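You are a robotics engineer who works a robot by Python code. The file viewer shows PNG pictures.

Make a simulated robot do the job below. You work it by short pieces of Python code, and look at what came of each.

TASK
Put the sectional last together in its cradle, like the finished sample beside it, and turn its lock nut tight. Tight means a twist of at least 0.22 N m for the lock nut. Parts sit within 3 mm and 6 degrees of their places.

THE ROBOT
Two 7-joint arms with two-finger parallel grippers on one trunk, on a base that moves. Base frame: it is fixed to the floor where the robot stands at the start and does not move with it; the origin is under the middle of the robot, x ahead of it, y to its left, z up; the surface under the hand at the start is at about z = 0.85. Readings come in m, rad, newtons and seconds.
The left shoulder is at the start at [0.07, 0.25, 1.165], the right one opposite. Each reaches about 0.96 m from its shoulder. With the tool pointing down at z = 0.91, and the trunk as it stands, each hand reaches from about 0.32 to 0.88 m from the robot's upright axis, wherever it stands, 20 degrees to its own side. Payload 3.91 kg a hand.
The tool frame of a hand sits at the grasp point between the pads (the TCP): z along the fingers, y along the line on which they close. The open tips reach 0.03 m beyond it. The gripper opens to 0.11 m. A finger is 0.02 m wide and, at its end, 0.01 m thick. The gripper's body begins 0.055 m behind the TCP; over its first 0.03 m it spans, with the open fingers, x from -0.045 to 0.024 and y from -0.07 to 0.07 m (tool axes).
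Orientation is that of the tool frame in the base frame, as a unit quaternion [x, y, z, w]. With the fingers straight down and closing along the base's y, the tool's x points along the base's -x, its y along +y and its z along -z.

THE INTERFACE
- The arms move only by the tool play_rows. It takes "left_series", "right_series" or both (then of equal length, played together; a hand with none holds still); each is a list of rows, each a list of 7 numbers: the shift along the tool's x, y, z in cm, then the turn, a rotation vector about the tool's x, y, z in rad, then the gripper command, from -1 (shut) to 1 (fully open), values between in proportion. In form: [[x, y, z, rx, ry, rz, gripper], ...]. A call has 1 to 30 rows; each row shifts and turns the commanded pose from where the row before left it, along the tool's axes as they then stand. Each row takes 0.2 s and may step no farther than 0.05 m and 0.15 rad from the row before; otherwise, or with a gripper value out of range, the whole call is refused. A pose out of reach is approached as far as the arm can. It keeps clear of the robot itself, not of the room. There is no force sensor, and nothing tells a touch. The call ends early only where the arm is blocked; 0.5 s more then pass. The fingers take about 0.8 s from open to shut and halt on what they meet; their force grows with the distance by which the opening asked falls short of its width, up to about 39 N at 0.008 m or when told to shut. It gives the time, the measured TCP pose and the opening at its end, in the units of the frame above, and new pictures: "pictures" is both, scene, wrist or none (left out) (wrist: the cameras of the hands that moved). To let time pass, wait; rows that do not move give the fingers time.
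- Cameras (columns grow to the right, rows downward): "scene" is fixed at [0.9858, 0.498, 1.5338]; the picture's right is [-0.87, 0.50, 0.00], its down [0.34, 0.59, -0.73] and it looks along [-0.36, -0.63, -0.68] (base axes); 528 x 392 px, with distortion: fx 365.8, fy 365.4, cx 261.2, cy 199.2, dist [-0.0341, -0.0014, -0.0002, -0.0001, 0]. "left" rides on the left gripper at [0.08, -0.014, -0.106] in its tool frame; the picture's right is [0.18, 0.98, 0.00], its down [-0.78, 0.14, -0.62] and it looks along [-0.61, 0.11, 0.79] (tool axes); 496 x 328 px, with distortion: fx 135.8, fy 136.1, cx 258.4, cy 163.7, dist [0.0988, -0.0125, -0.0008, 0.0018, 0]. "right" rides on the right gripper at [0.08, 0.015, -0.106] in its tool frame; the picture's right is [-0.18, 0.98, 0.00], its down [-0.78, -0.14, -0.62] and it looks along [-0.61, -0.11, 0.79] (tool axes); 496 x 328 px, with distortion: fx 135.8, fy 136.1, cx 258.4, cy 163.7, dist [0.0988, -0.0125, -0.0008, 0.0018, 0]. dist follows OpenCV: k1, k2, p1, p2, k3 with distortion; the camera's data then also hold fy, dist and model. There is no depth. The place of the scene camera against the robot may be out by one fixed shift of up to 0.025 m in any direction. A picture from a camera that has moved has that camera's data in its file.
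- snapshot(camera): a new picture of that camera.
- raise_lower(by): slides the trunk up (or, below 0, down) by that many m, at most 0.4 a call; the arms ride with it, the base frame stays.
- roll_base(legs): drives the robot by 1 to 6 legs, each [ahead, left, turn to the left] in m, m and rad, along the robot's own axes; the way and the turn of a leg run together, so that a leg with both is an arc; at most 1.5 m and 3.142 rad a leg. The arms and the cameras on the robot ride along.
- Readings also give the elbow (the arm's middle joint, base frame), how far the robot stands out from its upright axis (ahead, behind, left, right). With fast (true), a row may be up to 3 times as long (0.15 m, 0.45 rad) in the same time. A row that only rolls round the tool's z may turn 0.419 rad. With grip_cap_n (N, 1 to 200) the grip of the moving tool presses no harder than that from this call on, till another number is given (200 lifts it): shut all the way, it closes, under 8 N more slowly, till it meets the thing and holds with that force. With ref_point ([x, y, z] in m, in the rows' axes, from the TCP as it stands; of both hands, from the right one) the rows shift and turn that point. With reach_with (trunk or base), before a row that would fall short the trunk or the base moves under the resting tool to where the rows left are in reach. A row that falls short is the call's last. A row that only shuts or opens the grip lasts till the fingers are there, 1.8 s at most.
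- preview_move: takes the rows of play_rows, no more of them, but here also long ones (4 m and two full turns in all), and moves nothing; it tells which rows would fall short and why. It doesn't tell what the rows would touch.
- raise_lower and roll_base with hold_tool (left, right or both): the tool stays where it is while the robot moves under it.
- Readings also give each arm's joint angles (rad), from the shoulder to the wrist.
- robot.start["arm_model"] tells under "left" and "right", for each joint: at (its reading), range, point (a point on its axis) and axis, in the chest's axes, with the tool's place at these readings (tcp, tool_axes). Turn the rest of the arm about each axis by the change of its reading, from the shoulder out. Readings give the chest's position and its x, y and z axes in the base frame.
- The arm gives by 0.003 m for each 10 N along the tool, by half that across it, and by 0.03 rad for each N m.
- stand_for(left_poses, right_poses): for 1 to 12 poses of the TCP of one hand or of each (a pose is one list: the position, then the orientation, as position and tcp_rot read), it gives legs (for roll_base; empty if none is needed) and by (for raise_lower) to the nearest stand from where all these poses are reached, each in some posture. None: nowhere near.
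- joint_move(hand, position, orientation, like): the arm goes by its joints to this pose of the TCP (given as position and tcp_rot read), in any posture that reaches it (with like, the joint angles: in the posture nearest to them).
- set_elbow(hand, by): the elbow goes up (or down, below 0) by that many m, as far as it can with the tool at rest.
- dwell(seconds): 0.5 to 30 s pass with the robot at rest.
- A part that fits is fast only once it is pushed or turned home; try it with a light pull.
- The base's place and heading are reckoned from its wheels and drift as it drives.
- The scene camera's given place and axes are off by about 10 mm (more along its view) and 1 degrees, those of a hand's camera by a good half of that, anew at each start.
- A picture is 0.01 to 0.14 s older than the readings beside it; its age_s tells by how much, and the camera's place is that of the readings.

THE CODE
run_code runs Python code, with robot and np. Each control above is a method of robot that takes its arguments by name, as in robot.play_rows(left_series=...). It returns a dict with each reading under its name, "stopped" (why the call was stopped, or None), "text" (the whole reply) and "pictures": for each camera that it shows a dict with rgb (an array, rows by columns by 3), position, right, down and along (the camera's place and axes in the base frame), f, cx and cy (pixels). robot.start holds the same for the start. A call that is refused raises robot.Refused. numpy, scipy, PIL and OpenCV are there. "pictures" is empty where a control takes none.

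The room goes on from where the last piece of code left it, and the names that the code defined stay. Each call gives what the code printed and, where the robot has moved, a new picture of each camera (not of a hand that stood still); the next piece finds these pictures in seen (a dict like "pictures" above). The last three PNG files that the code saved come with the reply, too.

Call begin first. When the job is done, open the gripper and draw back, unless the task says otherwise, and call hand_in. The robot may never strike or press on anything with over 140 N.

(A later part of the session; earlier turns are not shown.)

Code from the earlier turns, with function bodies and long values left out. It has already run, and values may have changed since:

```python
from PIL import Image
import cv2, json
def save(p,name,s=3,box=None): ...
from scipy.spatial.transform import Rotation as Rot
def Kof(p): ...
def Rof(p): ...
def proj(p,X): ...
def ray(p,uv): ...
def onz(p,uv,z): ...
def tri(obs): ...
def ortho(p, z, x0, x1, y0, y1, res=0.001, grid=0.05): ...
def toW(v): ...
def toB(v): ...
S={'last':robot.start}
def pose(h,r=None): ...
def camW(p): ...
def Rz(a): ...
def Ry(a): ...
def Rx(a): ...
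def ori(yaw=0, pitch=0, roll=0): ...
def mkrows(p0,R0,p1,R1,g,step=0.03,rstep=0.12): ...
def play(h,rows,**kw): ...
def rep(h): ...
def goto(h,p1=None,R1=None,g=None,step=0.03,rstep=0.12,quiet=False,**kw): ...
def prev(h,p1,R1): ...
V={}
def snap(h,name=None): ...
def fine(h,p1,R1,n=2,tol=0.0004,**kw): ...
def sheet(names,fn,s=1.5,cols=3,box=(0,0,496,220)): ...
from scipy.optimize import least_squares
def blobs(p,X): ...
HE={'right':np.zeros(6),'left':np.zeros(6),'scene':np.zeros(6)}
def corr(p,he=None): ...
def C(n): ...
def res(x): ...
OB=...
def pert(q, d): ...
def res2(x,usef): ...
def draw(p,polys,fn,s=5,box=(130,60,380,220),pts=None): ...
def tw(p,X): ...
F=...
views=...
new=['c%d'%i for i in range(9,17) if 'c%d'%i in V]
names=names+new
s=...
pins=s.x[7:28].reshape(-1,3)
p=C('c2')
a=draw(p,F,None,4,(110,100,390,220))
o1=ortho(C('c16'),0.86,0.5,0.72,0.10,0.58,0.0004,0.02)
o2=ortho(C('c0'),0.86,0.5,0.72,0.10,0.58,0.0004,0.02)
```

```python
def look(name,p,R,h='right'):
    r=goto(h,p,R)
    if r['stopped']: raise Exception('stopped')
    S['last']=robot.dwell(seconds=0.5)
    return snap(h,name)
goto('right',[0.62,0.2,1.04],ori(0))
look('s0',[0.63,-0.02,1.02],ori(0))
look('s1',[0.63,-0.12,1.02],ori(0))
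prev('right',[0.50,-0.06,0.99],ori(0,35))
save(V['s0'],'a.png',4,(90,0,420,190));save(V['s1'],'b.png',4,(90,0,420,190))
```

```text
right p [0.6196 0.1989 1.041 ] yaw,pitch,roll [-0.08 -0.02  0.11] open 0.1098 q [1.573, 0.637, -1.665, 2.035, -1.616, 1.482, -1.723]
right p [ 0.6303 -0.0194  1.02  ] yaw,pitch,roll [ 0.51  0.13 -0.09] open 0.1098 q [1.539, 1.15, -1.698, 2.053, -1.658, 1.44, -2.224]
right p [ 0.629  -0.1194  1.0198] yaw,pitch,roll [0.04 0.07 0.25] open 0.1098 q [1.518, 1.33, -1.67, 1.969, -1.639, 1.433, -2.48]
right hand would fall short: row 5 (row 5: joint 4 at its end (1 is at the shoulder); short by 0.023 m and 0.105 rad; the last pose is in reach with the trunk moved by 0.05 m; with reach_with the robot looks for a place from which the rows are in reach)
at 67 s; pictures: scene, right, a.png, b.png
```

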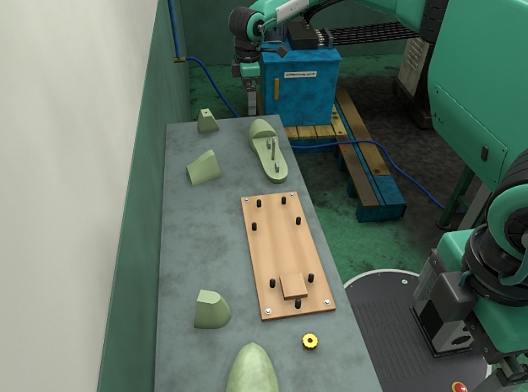

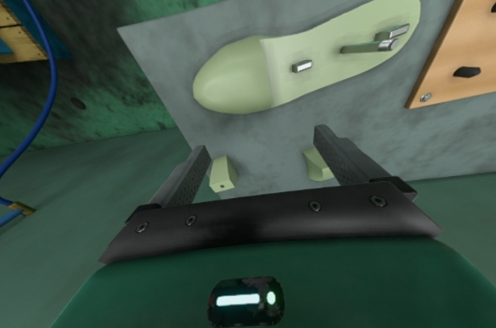

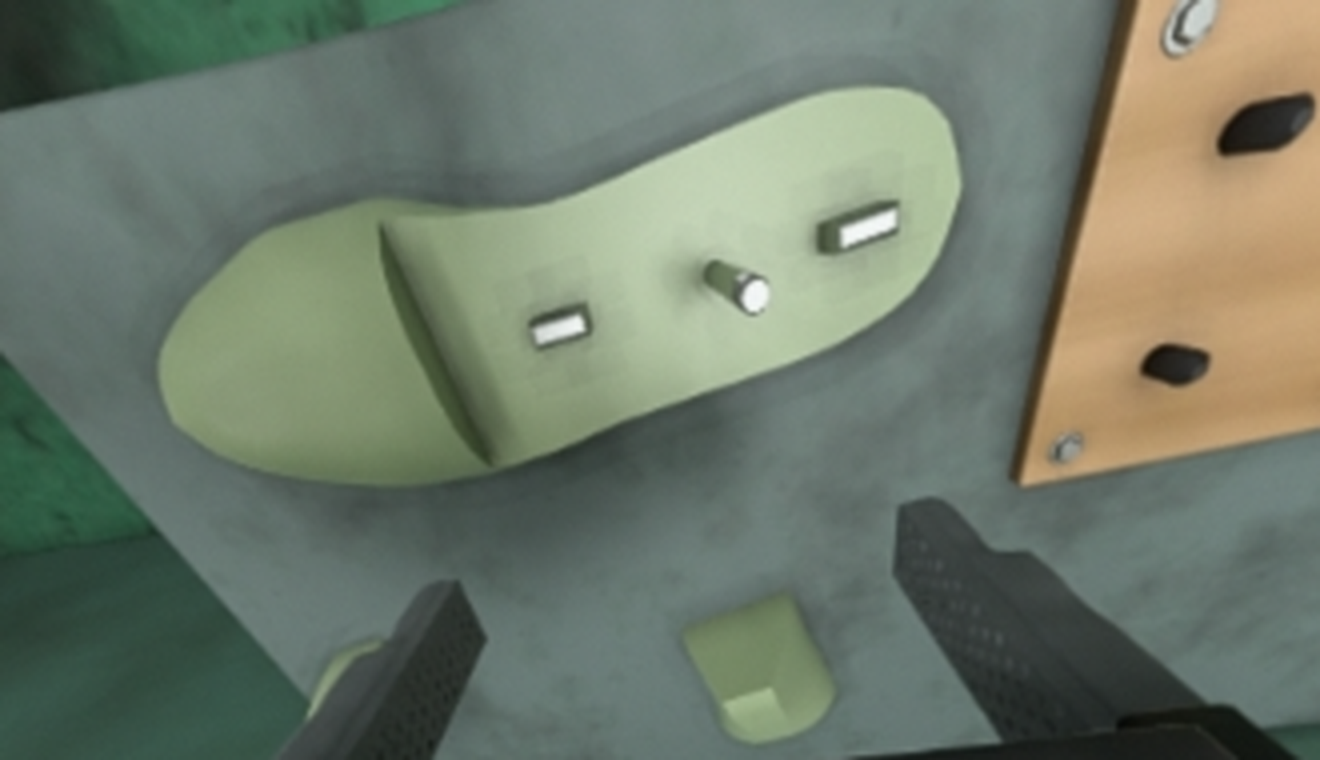

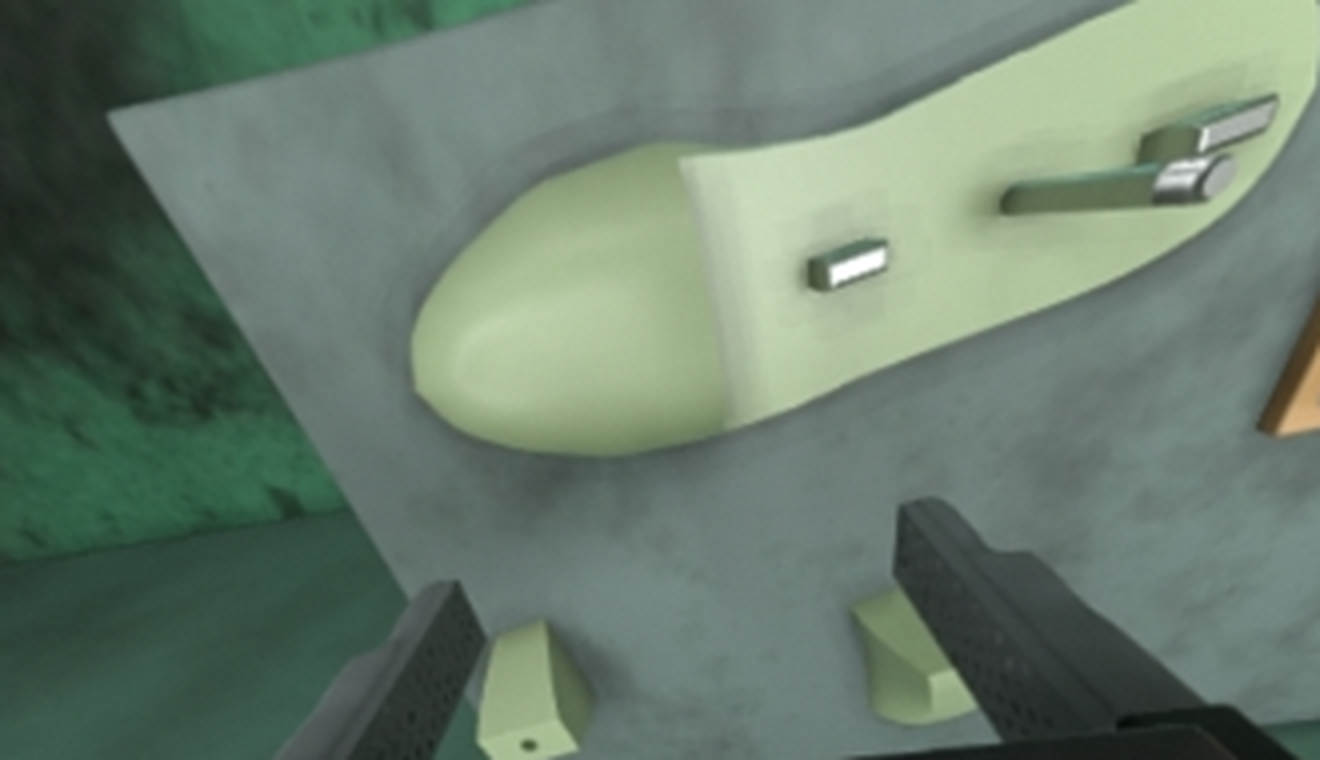

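```python
look('s2',[0.53,-0.10,1.0],ori(0,25))
look('s3',[0.52,-0.08,0.96],ori(0,20))
look('s4',[0.62,-0.07,1.03],ori(0,0))
look('s5',[0.64,-0.07,1.03],ori(-90,0))
def rect(p,c,fn=None,half=0.15,N=1200,M=None,up=(0,0,1)):
    # virtual upright pinhole view looking at point c, half = half-width at c
    M=M or N*2//3
    a=np.asarray(c,float)-p['position'];D=np.linalg.norm(a);a/=D
    r=np.cross(a,up);r/=np.linalg.norm(r);d=np.cross(a,r);f=N/2*D/half
    uu,vv=np.meshgrid(np.arange(N)-N/2,np.arange(M)-M/2)
    X=p['position']+a+uu.reshape(-1,1)/f*r+vv.reshape(-1,1)/f*d
    uv=proj(p,X).astype(np.float32)
    im=cv2.remap(p['rgb'],uv[:,0].reshape(M,N),uv[:,1].reshape(M,N),cv2.INTER_CUBIC)
    q=dict(position=p['position'],right=r,down=d,along=a,f=f,fy=f,cx=N/2,cy=M/2,dist=np.zeros(5),rgb=im)
    if fn: Image.fromarray(im).save(fn)
    return q
A=rect(C('s2'),[0.59,-0.07,0.89],'a.png',0.17);B=rect(C('s3'),[0.59,-0.07,0.89],'b.png',0.17);Cc=rect(C('s5'),[0.59,-0.07,0.89],'c.png',0.12)
```

```text
right p [ 0.5315 -0.0987  0.9988] yaw,pitch,roll [-0.3  25.02 -0.34] open 0.1098 q [1.37, 1.663, -1.744, 2.443, -2.229, 1.049, -2.159]
right p [ 0.5221 -0.0799  0.9584] yaw,pitch,roll [-0.24 20.11  0.36] open 0.1098 q [1.3, 1.576, -1.787, 2.412, -2.265, 1.049, -2.093]
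right p [ 0.6198 -0.0703  1.0307] yaw,pitch,roll [ 0.28 -0.18 -0.27] open 0.1098 q [1.531, 1.269, -1.665, 2.053, -1.646, 1.461, -2.339]
right p [ 0.6405 -0.0713  1.0303] yaw,pitch,roll [-9.016e+01 -9.000e-02  6.000e-02] open 0.1098 q [1.522, 1.234, -1.658, 1.986, -1.641, 1.45, -0.792]
at 76 s; pictures: scene, right, a.png, b.png, c.png
```

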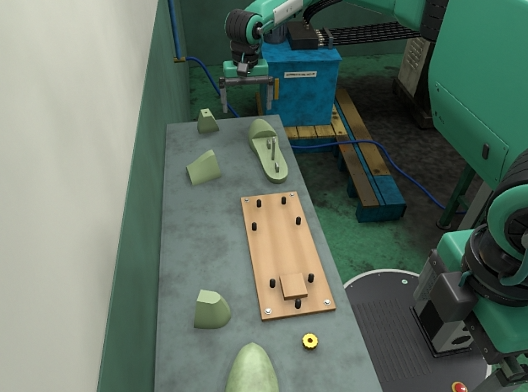

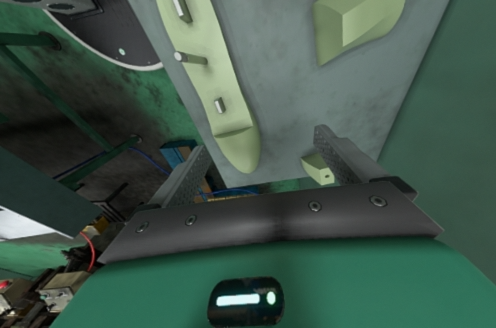

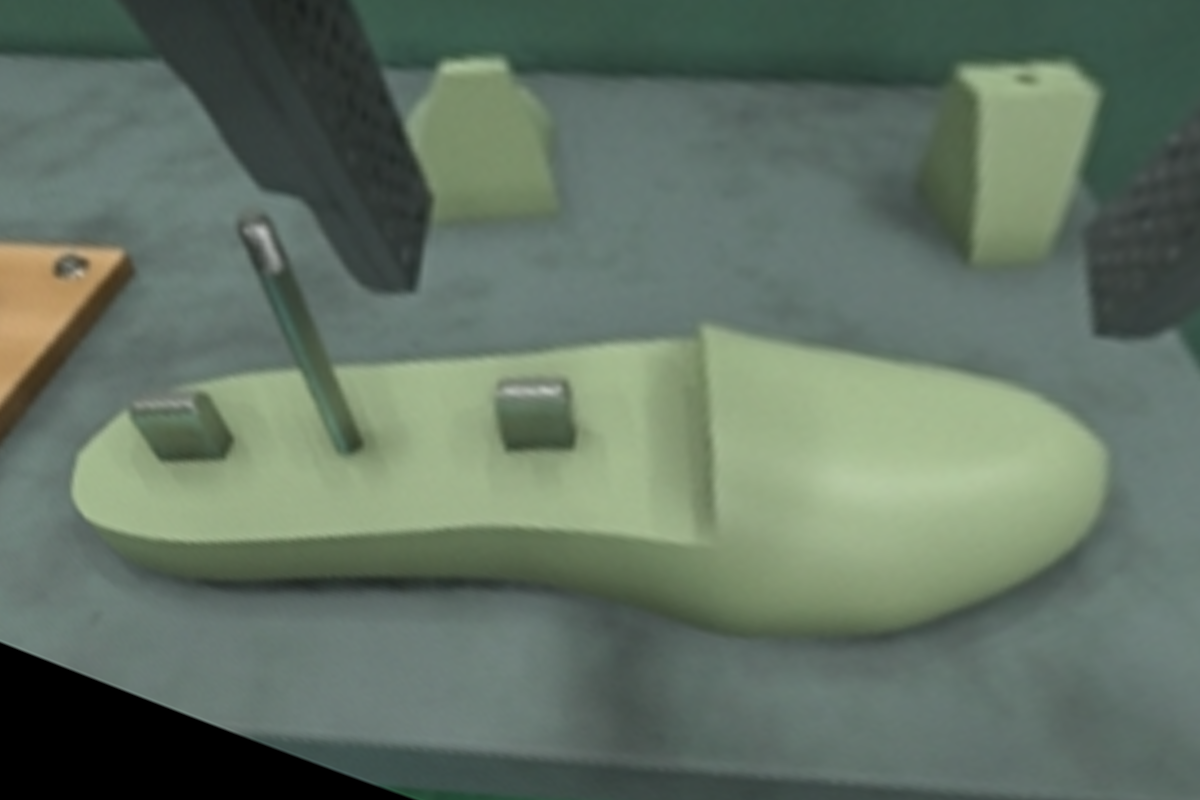

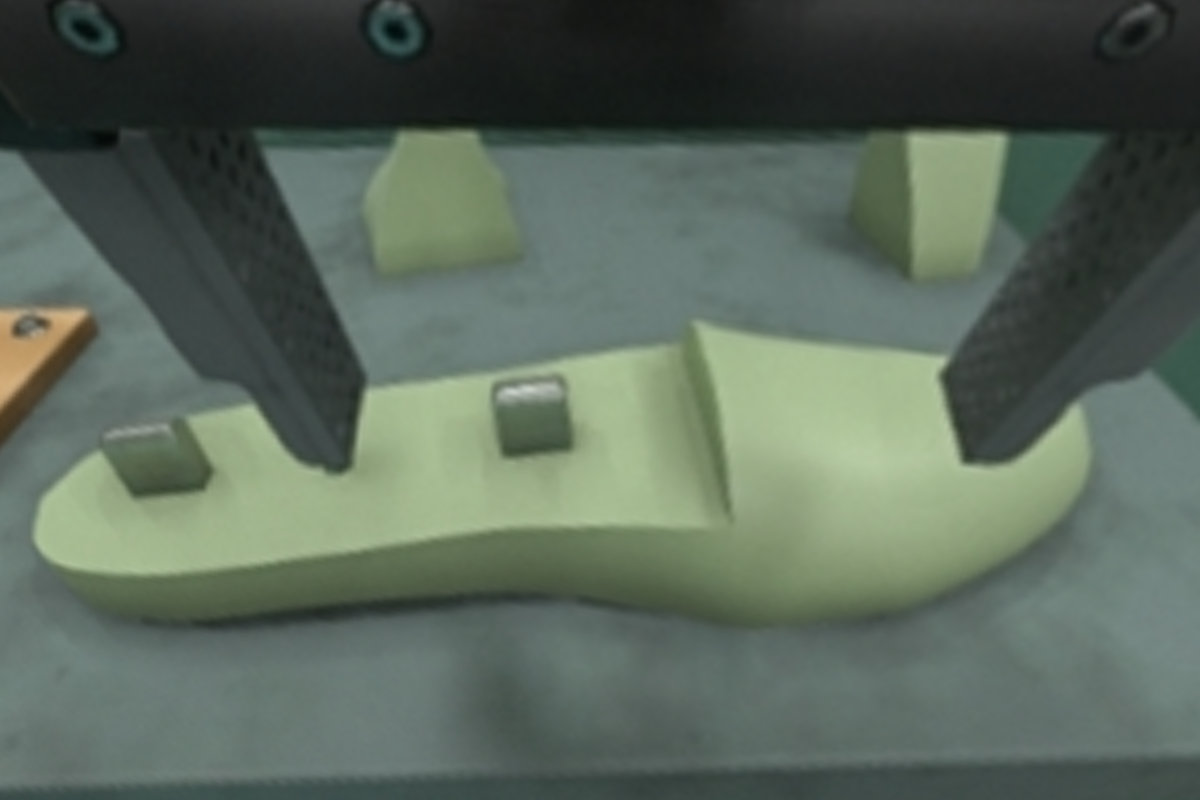

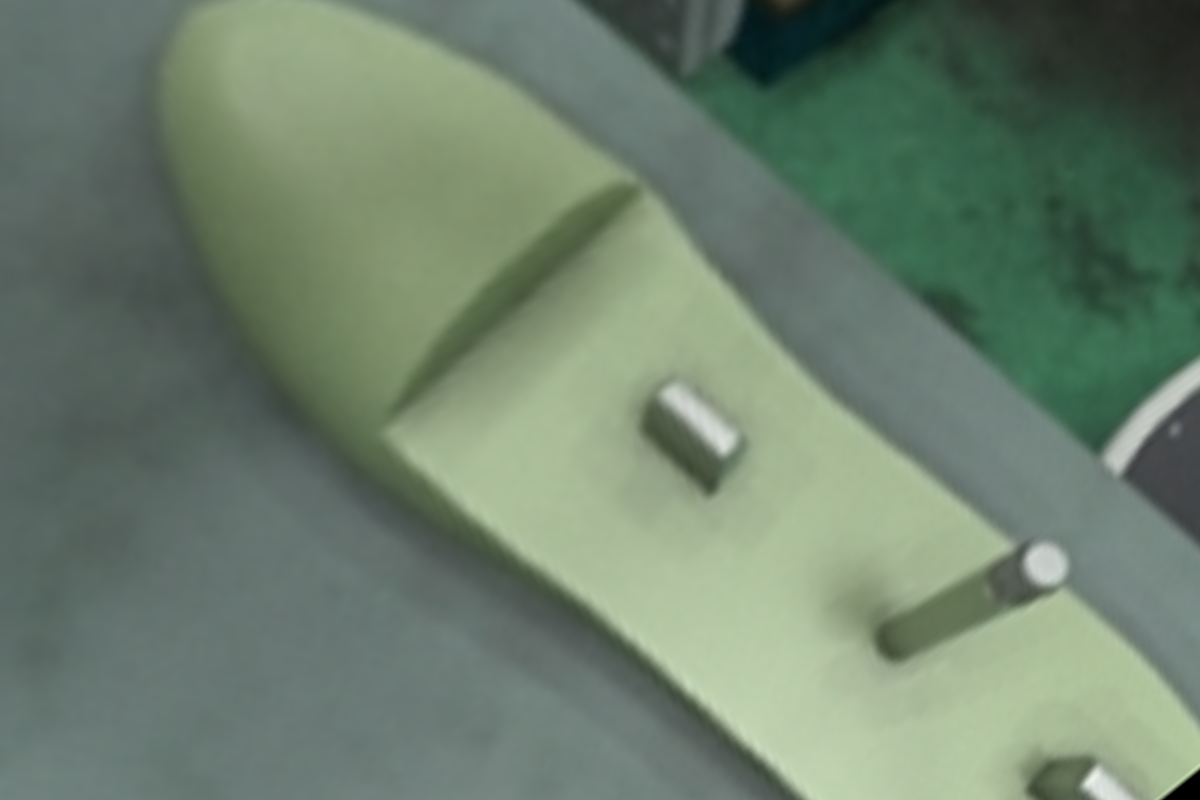

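```python
def px(X,Y,s,x0,y0): return ((X+.5)/s-.5+x0,(Y+.5)/s-.5+y0)
s0=lambda X,Y:(C('s0'),px(X,Y,4,90,0)); s1=lambda X,Y:(C('s1'),px(X,Y,4,90,0))
pts={'studtop':[s0(754,295),s1(1218,177),(A,(253,218)),(Cc,(1045,564))],
'studbase':[s0(716,273),s1(1012,201),(A,(349,446)),(Cc,(893,641))],
'tF':[s0(559,328),s1(858,264),(A,(533,386)),(Cc,(698,416)),(B,(530,386))],
'tH':[s0(868,225),s1(1237,122),(A,(163,402)),(B,(138,430))],
'stepN':[s0(380,220),s1(682,160),(A,(708,546)),(Cc,(640,185)),(B,(731,527))],
'stepF':[s0(494,467),s1(728,431),(Cc,(385,428))]}
SP={}
for k,o in pts.items():
    X,e=tri(o);SP[k]=X;print(k,np.round(X,4),[x.tolist() for x in e])
d=SP['studtop']-SP['studbase'];print(d/np.linalg.norm(d),np.linalg.norm(d))
d=SP['tH']-SP['tF'];print(d/np.linalg.norm(d),np.linalg.norm(d))
Image.fromarray(np.vstack([ortho(C(n),0.875,0.52,0.66,-0.24,0.10,0.0003,0.02) for n in('s0','s4')])).save('a.png')
```

```text
studtop [0.5773 0.0081 0.9529] [[-0.6, -0.4], [-0.2, 1.4], [-3.3, 1.4], [-1.3, -1.5]]
studbase [0.578  0.0027 0.876 ] [[-0.6, -0.2], [0.1, 0.4], [-1.7, 0.4], [0.0, 1.6]]
tF [ 0.5813 -0.0516  0.9018] [[-0.6, -0.2], [-0.3, 1.1], [-4.5, 1.1], [1.5, -1.0], [0.9, 0.2]]
tH [0.5736 0.05   0.894 ] [[-0.1, -0.9], [0.7, 0.8], [-2.0, 0.7], [4.8, 0.5]]
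stepN [ 0.5476 -0.1017  0.8843] [[-0.1, -0.4], [-0.9, 0.5], [2.2, -1.7], [6.5, 4.5], [0.0, -1.4]]
stepF [ 0.625  -0.0953  0.8871] [[0.1, -0.2], [-0.2, 0.3], [1.2, -0.9]]
[-0.00874867  0.07038431  0.99748158] 0.07713344241675903
[-0.07513537  0.99422424 -0.07663449] 0.10221368165817712
at 76 s; pictures: a.png
```

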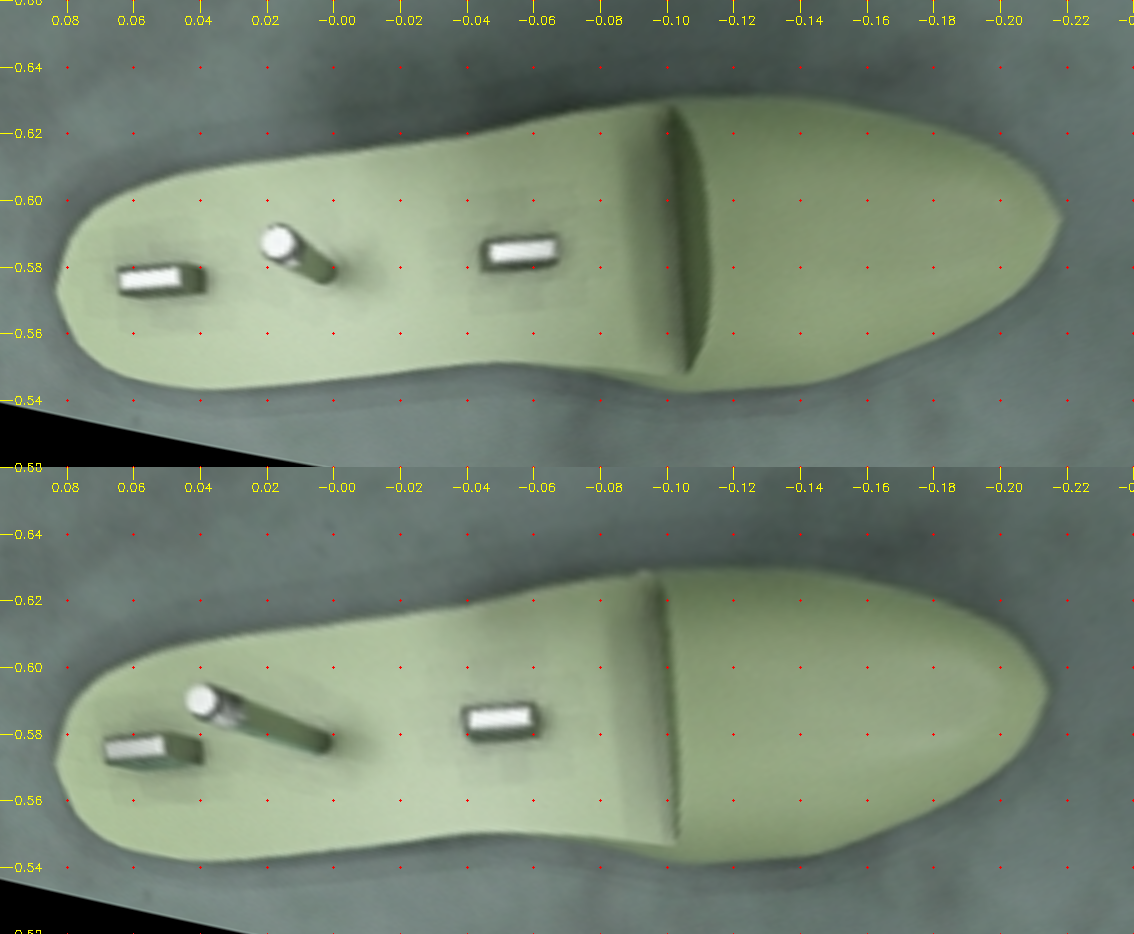

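```python
look('w0',[0.76,-0.19,1.0],ori(-90))
look('w1',[0.76,-0.23,1.0],ori(-45))
look('w2',[0.78,-0.24,1.0],ori(0))
look('w3',[0.72,-0.22,0.99],ori(0,25))
WV=[rect(C(n),[0.765,-0.235,0.89],None,0.07,700,700) for n in('w0','w1','w2','w3')]
def grid(qs,fn,cols=2):
    ims=[q['rgb'] if isinstance(q,dict) else q for q in qs]
    while len(ims)%cols: ims.append(ims[0]*0)
    Image.fromarray(np.vstack([np.hstack(ims[i:i+cols]) for i in range(0,len(ims),cols)])).save(fn)
grid(WV,'a.png')
look('i0',[0.72,0.0,0.99],ori(0,25))
look('i1',[0.79,0.0,0.99],ori(0))
look('i2',[0.77,0.06,0.99],ori(-90,10))
look('i3',[0.78,-0.05,0.99],ori(0,0,20))
IV=[rect(C(n),[0.775,0.01,0.885],None,0.07,700,700) for n in('i0','i1','i2','i3')]
grid(IV,'b.png')
```

```text
right p [ 0.7622 -0.1904  1.001 ] yaw,pitch,roll [-9.e+01 -6.e-02 -9.e-02] open 0.1098 q [1.477, 1.107, -1.623, 1.424, -1.593, 1.426, -1.234]
right p [ 0.7593 -0.2312  1.0007] yaw,pitch,roll [-4.473e+01 -3.000e-02  2.500e-01] open 0.1098 q [1.461, 1.136, -1.614, 1.356, -1.583, 1.417, -2.122]
right p [ 0.7802 -0.2385  1.    ] yaw,pitch,roll [-0.08  0.23  0.04] open 0.1098 q [1.485, 1.086, -1.646, 1.257, -1.564, 1.407, -2.95]
right p [ 0.7191 -0.2205  0.9911] yaw,pitch,roll [ 0.16 24.97 -0.21] open 0.1098 q [1.389, 1.401, -1.634, 1.759, -1.85, 0.942, -2.672]
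right p [7.215e-01 8.000e-04 9.879e-01] yaw,pitch,roll [-0.3  24.86 -0.25] open 0.1098 q [1.407, 1.075, -1.656, 2.002, -2.129, 1.171, -2.059]
right p [ 0.7896 -0.0013  0.9893] yaw,pitch,roll [-0.08 -0.02  0.11] open 0.1098 q [1.463, 0.822, -1.623, 1.496, -1.634, 1.429, -2.445]
right p [0.7693 0.0612 0.9903] yaw,pitch,roll [-9.010e+01  1.016e+01  5.000e-02] open 0.1098 q [1.461, 0.696, -1.637, 1.578, -1.768, 1.573, -0.654]
right p [ 0.7814 -0.051   0.9887] yaw,pitch,roll [ 0.29 -0.06 20.27] open 0.1098 q [1.335, 0.981, -1.473, 1.429, -1.36, 1.306, -2.744]
at 98 s; pictures: scene, right, a.png, b.png
```

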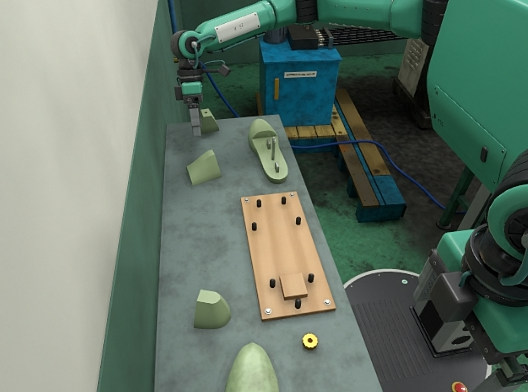

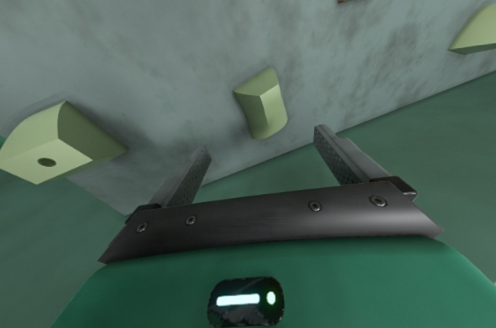

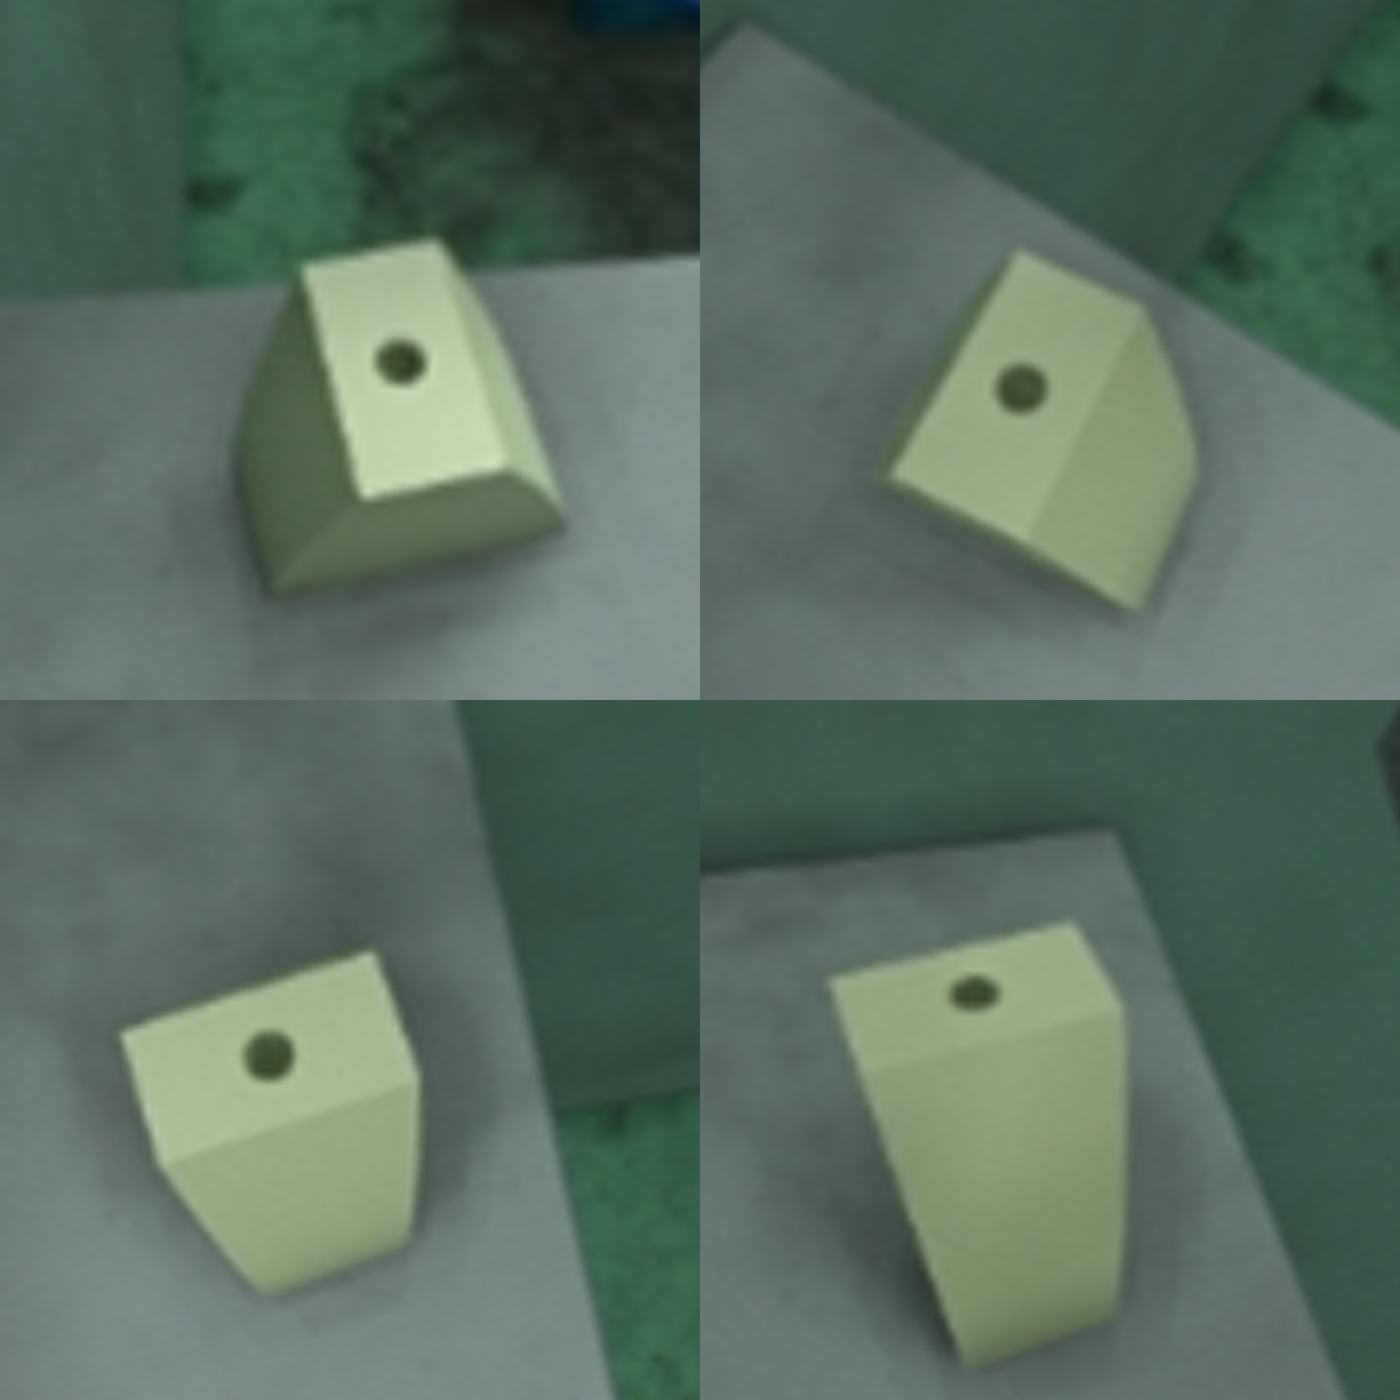

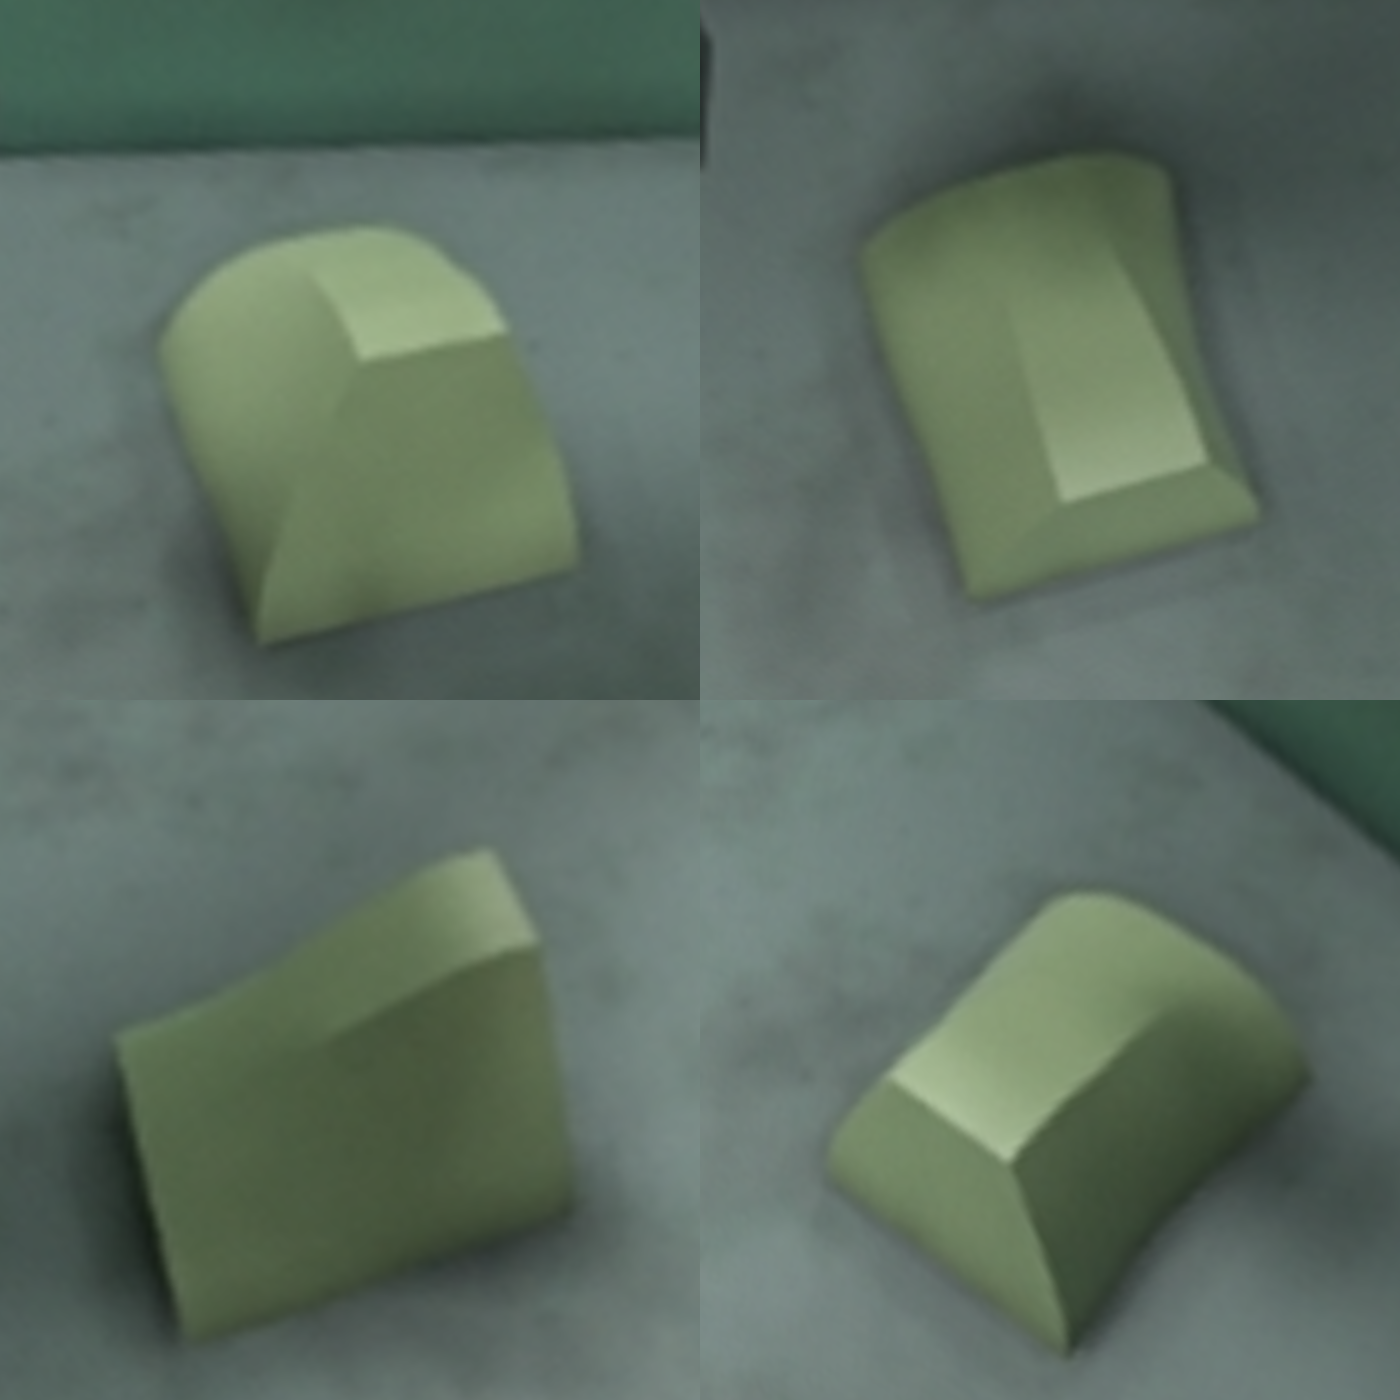

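```python
def T(views,d,show=True):
    out={}
    for k,l in d.items():
        X,e=tri([(v,q) for v,q in zip(views,l) if q is not None]);out[k]=X
        if show: print(k,np.round(X,4),[x.tolist() for x in e])
    return out
WP=T(WV,{'t+-':[(301,266),(320,248),(374,251),(374,220)],'t--':[(440,238),(443,307),(420,377),(425,302)],'t++':[(362,499),(190,477),(121,333),(129,281)],'t-+':[(509,467),(328,540),(166,467),(168,373)],'hole':[(401,361),(321,388),(269,355),(274,293)],
'b-+':[(568,524),(438,613),(268,598),(268,672)],'b--':[None,(498,465),(412,545),(419,614)],'b++':[(268,598),(175,478),None,None]})
print('b+-',onz(WV[0],[(236,460)],0.848))
IP=T(IV,{'tr+':[(361,361),(361,502),(539,243),(188,376)],'tr-':[(508,331),(508,462),(491,148),(312,463)],'br+':[(258,647),(274,605),(577,510),(125,465)],'br-':[(581,566),(562,520),None,(369,660)],'bf+':[(160,345),(160,252),(187,647),None],'bf-':[None,(470,175),None,(612,377)]})
goto('right',[0.75,0.2,1.02],ori(0))
look('h0',[0.72,0.43,0.99],ori(0,25))
look('h1',[0.78,0.44,0.99],ori(0))
look('h2',[0.77,0.47,1.01],ori(-90,0))
look('h3',[0.76,0.39,0.99],ori(60,0))
HV=[rect(C(n),[0.775,0.44,0.885],None,0.07,700,700) for n in('h0','h1','h2','h3')]
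grid(HV,'b.png')
```

```text
t+- [ 0.7751 -0.2407  0.9141] [[-7.7, -4.7], [3.7, 0.1], [-1.5, 5.3], [-3.9, 1.0]]
t-- [ 0.7498 -0.2444  0.9154] [[-11.5, -4.1], [7.1, -2.1], [-2.6, 9.0], [-6.6, 0.7]]
t++ [ 0.7671 -0.1937  0.9133] [[-9.6, -2.5], [6.7, -1.4], [-2.1, 5.5], [-4.7, -0.3]]
t-+ [ 0.7421 -0.1988  0.9132] [[-10.3, -6.6], [5.0, -2.0], [-3.3, 5.4], [-7.5, 3.4]]
hole [ 0.7586 -0.2193  0.9139] [[-9.4, -2.9], [5.4, -0.3], [-1.5, 6.5], [-4.3, -0.5]]
b-+ [ 0.7206 -0.2099  0.851 ] [[-8.7, 3.0], [8.9, 1.5], [1.9, 5.0], [-4.6, -5.3]]
b-- [ 0.7292 -0.244   0.8476] [[0.2, 7.9], [1.0, -3.2], [4.7, -3.4]]
b++ [ 0.7853 -0.1971  0.8563] [[-4.2, -4.6], [0.4, 5.8]]
b+- [[ 0.79128454 -0.23167243  0.848     ]]
tr+ [0.7409 0.0098 0.9162] [[-3.5, 4.3], [-3.3, -2.4], [0.9, -5.0], [2.9, 1.6]]
tr- [ 0.7469 -0.0148  0.9161] [[-1.4, 4.7], [-1.6, -3.8], [-1.1, -4.1], [-1.9, 0.9]]
br+ [0.7278 0.0298 0.8532] [[-4.4, -1.3], [-8.2, -2.9], [-1.2, -5.1], [0.8, 9.5]]
br- [ 0.7434 -0.0353  0.8545] [[-0.3, -1.8], [-1.7, -0.4], [-0.3, 3.0]]
bf+ [0.8106 0.0553 0.8508] [[-1.1, 3.5], [-3.0, 0.5], [-4.0, -5.4]]
bf- [ 0.8264 -0.0205  0.8556] [[0.1, -0.7], [-0.6, 0.4]]
right p [0.7488 0.1999 1.021 ] yaw,pitch,roll [-0.08  0.25 -0.07] open 0.1098 q [1.504, 0.517, -1.611, 1.606, -1.637, 1.497, -2.028]
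right p [0.7184 0.4317 0.9918] yaw,pitch,roll [-2.000e-02  2.477e+01  1.500e-01] open 0.1098 q [1.496, 0.031, -1.749, 1.534, -2.086, 1.386, -1.525]
right p [0.7825 0.4385 0.9893] yaw,pitch,roll [ 0.17 -0.11 -0.02] open 0.1098 q [1.443, -0.091, -1.604, 0.99, -1.667, 1.48, -2.039]
right p [0.7709 0.4705 1.0101] yaw,pitch,roll [-9.032e+01  6.000e-02 -3.200e-01] open 0.1098 q [1.452, -0.157, -1.55, 0.955, -1.688, 1.534, -0.435]
right p [0.7588 0.391  0.9918] yaw,pitch,roll [60.03  0.25 -0.33] open 0.1098 q [1.471, 0.066, -1.641, 1.241, -1.649, 1.461, -2.988]
at 114 s; pictures: scene, right, b.png
```

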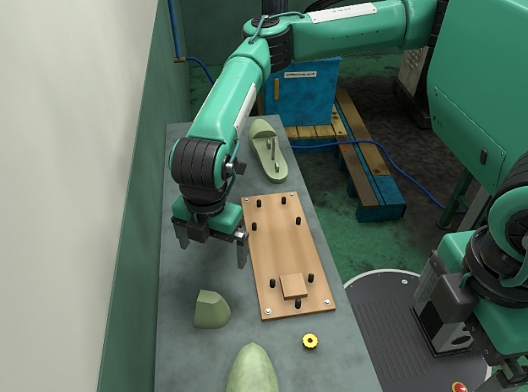

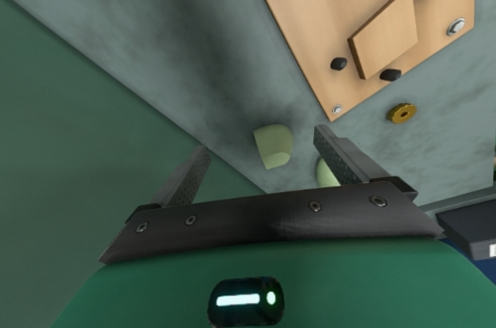

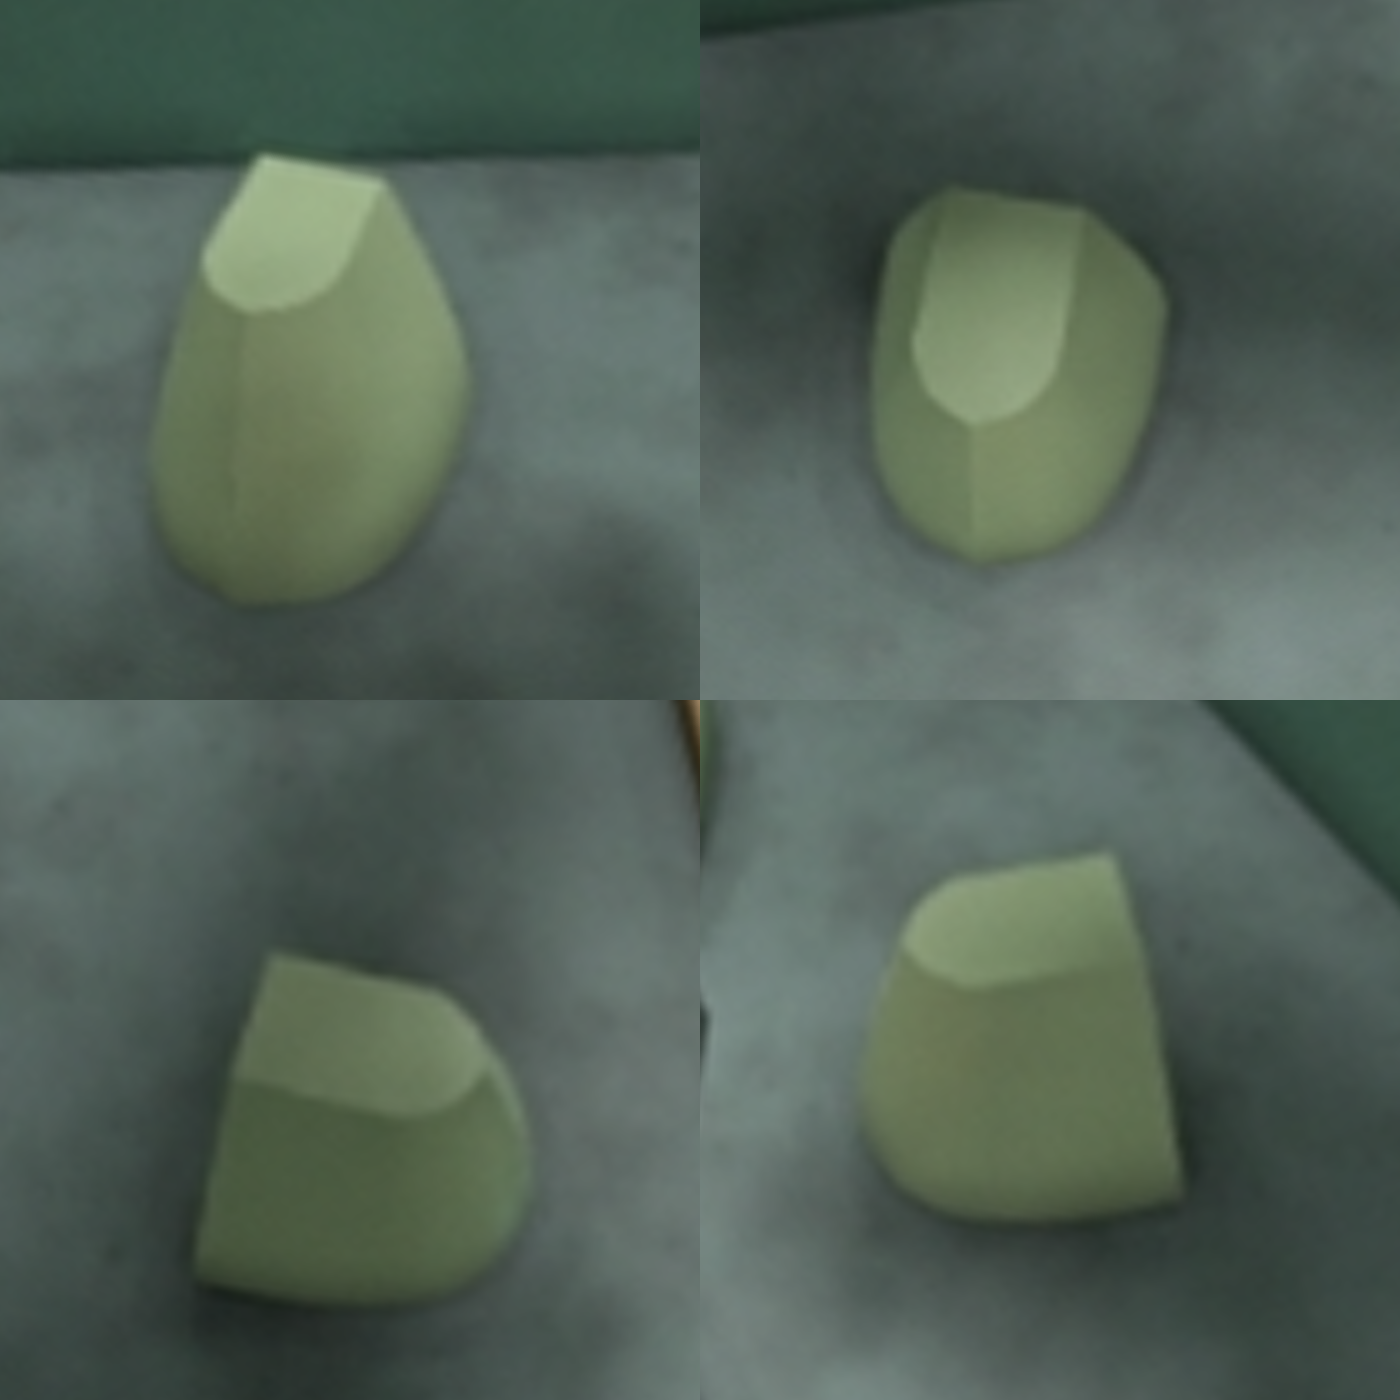

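```python
HP=T(HV,{'tf+':[(260,154),(245,187),(234,381),(413,151)],'tf-':[(387,181),(384,208),(271,250),(444,266)],'tr':[(245,311),(273,425),(490,368),(203,243)],'br':[(235,603),(277,567),None,None],'bf-':[(470,375),(469,300),None,(485,498)]})
print(onz(HV[2],[(194,578)],0.851),onz(HV[3],[(485,498)],0.851))
goto('right',[0.62,0.0,1.06],ori(-45))
lv=[([0.62,0.42,1.02],ori(0)),([0.62,0.33,0.99],ori(0,20)),([0.60,0.42,1.0],ori(-60)),([0.60,0.35,1.0],ori(-90,15)),([0.64,0.33,1.0],ori(40)),([0.64,0.33,1.0],ori(0,0,-25)),([0.66,0.30,0.99],ori(0,-10))]
for i,(p,R) in enumerate(lv): look('lc%d'%i,p,R,'left')
sheet(['lc%d'%i for i in range(7)],'sh.png',1.2)
```

```text
tf+ [0.7978 0.4565 0.9155] [[1.5, 4.6], [-6.3, 4.0], [-10.0, -9.7], [-4.3, -1.5]]
tf- [0.7897 0.432  0.9148] [[2.7, 3.5], [-2.1, 6.2], [-5.6, -4.3], [-0.2, -5.4]]
tr [0.7538 0.4576 0.9155] [[3.9, 3.6], [-8.4, 4.5], [-9.7, -7.5], [-4.6, -1.2]]
br [0.7388 0.4629 0.851 ] [[5.4, -0.4], [-4.8, 1.2]]
bf- [0.7911 0.4101 0.8576] [[9.1, 6.3], [-1.8, 1.6], [2.3, -11.1]]
[[0.81071709 0.47515451 0.851     ]] [[0.79145748 0.41036928 0.851     ]]
right p [ 0.6199 -0.0017  1.0586] yaw,pitch,roll [-4.489e+01 -5.700e-01  4.000e-02] open 0.1098 q [1.503, 1.14, -1.532, 2.1, -1.602, 1.559, -1.381]
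left p [0.619  0.4193 1.0203] yaw,pitch,roll [ 0.17 -0.18  0.32] open 0.1101 q [1.393, 0.634, -1.527, 2.019, 1.412, -1.581, 1.367]
left p [0.6197 0.3304 0.991 ] yaw,pitch,roll [-0.05 19.95 -0.06] open 0.1101 q [1.368, 0.415, -1.628, 2.066, 0.991, -1.562, 1.649]
left p [0.601  0.4182 1.0001] yaw,pitch,roll [-60.21  -0.     0.  ] open 0.1101 q [1.478, 0.637, -1.676, 2.063, 1.424, -1.464, 0.37]
left p [0.6003 0.3509 1.0002] yaw,pitch,roll [-8.994e+01  1.504e+01  5.000e-02] open 0.1101 q [1.421, 0.59, -1.625, 2.04, 1.428, -1.244, -0.133]
left p [0.6395 0.3298 0.9977] yaw,pitch,roll [ 4.013e+01 -4.000e-02 -2.300e-01] open 0.1101 q [1.365, 0.394, -1.525, 1.841, 1.374, -1.583, 2.126]
left p [0.6399 0.3293 1.0004] yaw,pitch,roll [ 2.000e-02  1.400e-01 -2.479e+01] open 0.1101 q [1.258, 0.583, -1.442, 1.925, 1.424, -1.199, 1.285]
left p [0.6609 0.301  0.9916] yaw,pitch,roll [ -0.52 -10.01  -0.2 ] open 0.1101 q [1.382, 0.291, -1.555, 1.616, 1.555, -1.58, 1.3]
at 138 s; pictures: scene, right, left, sh.png
```

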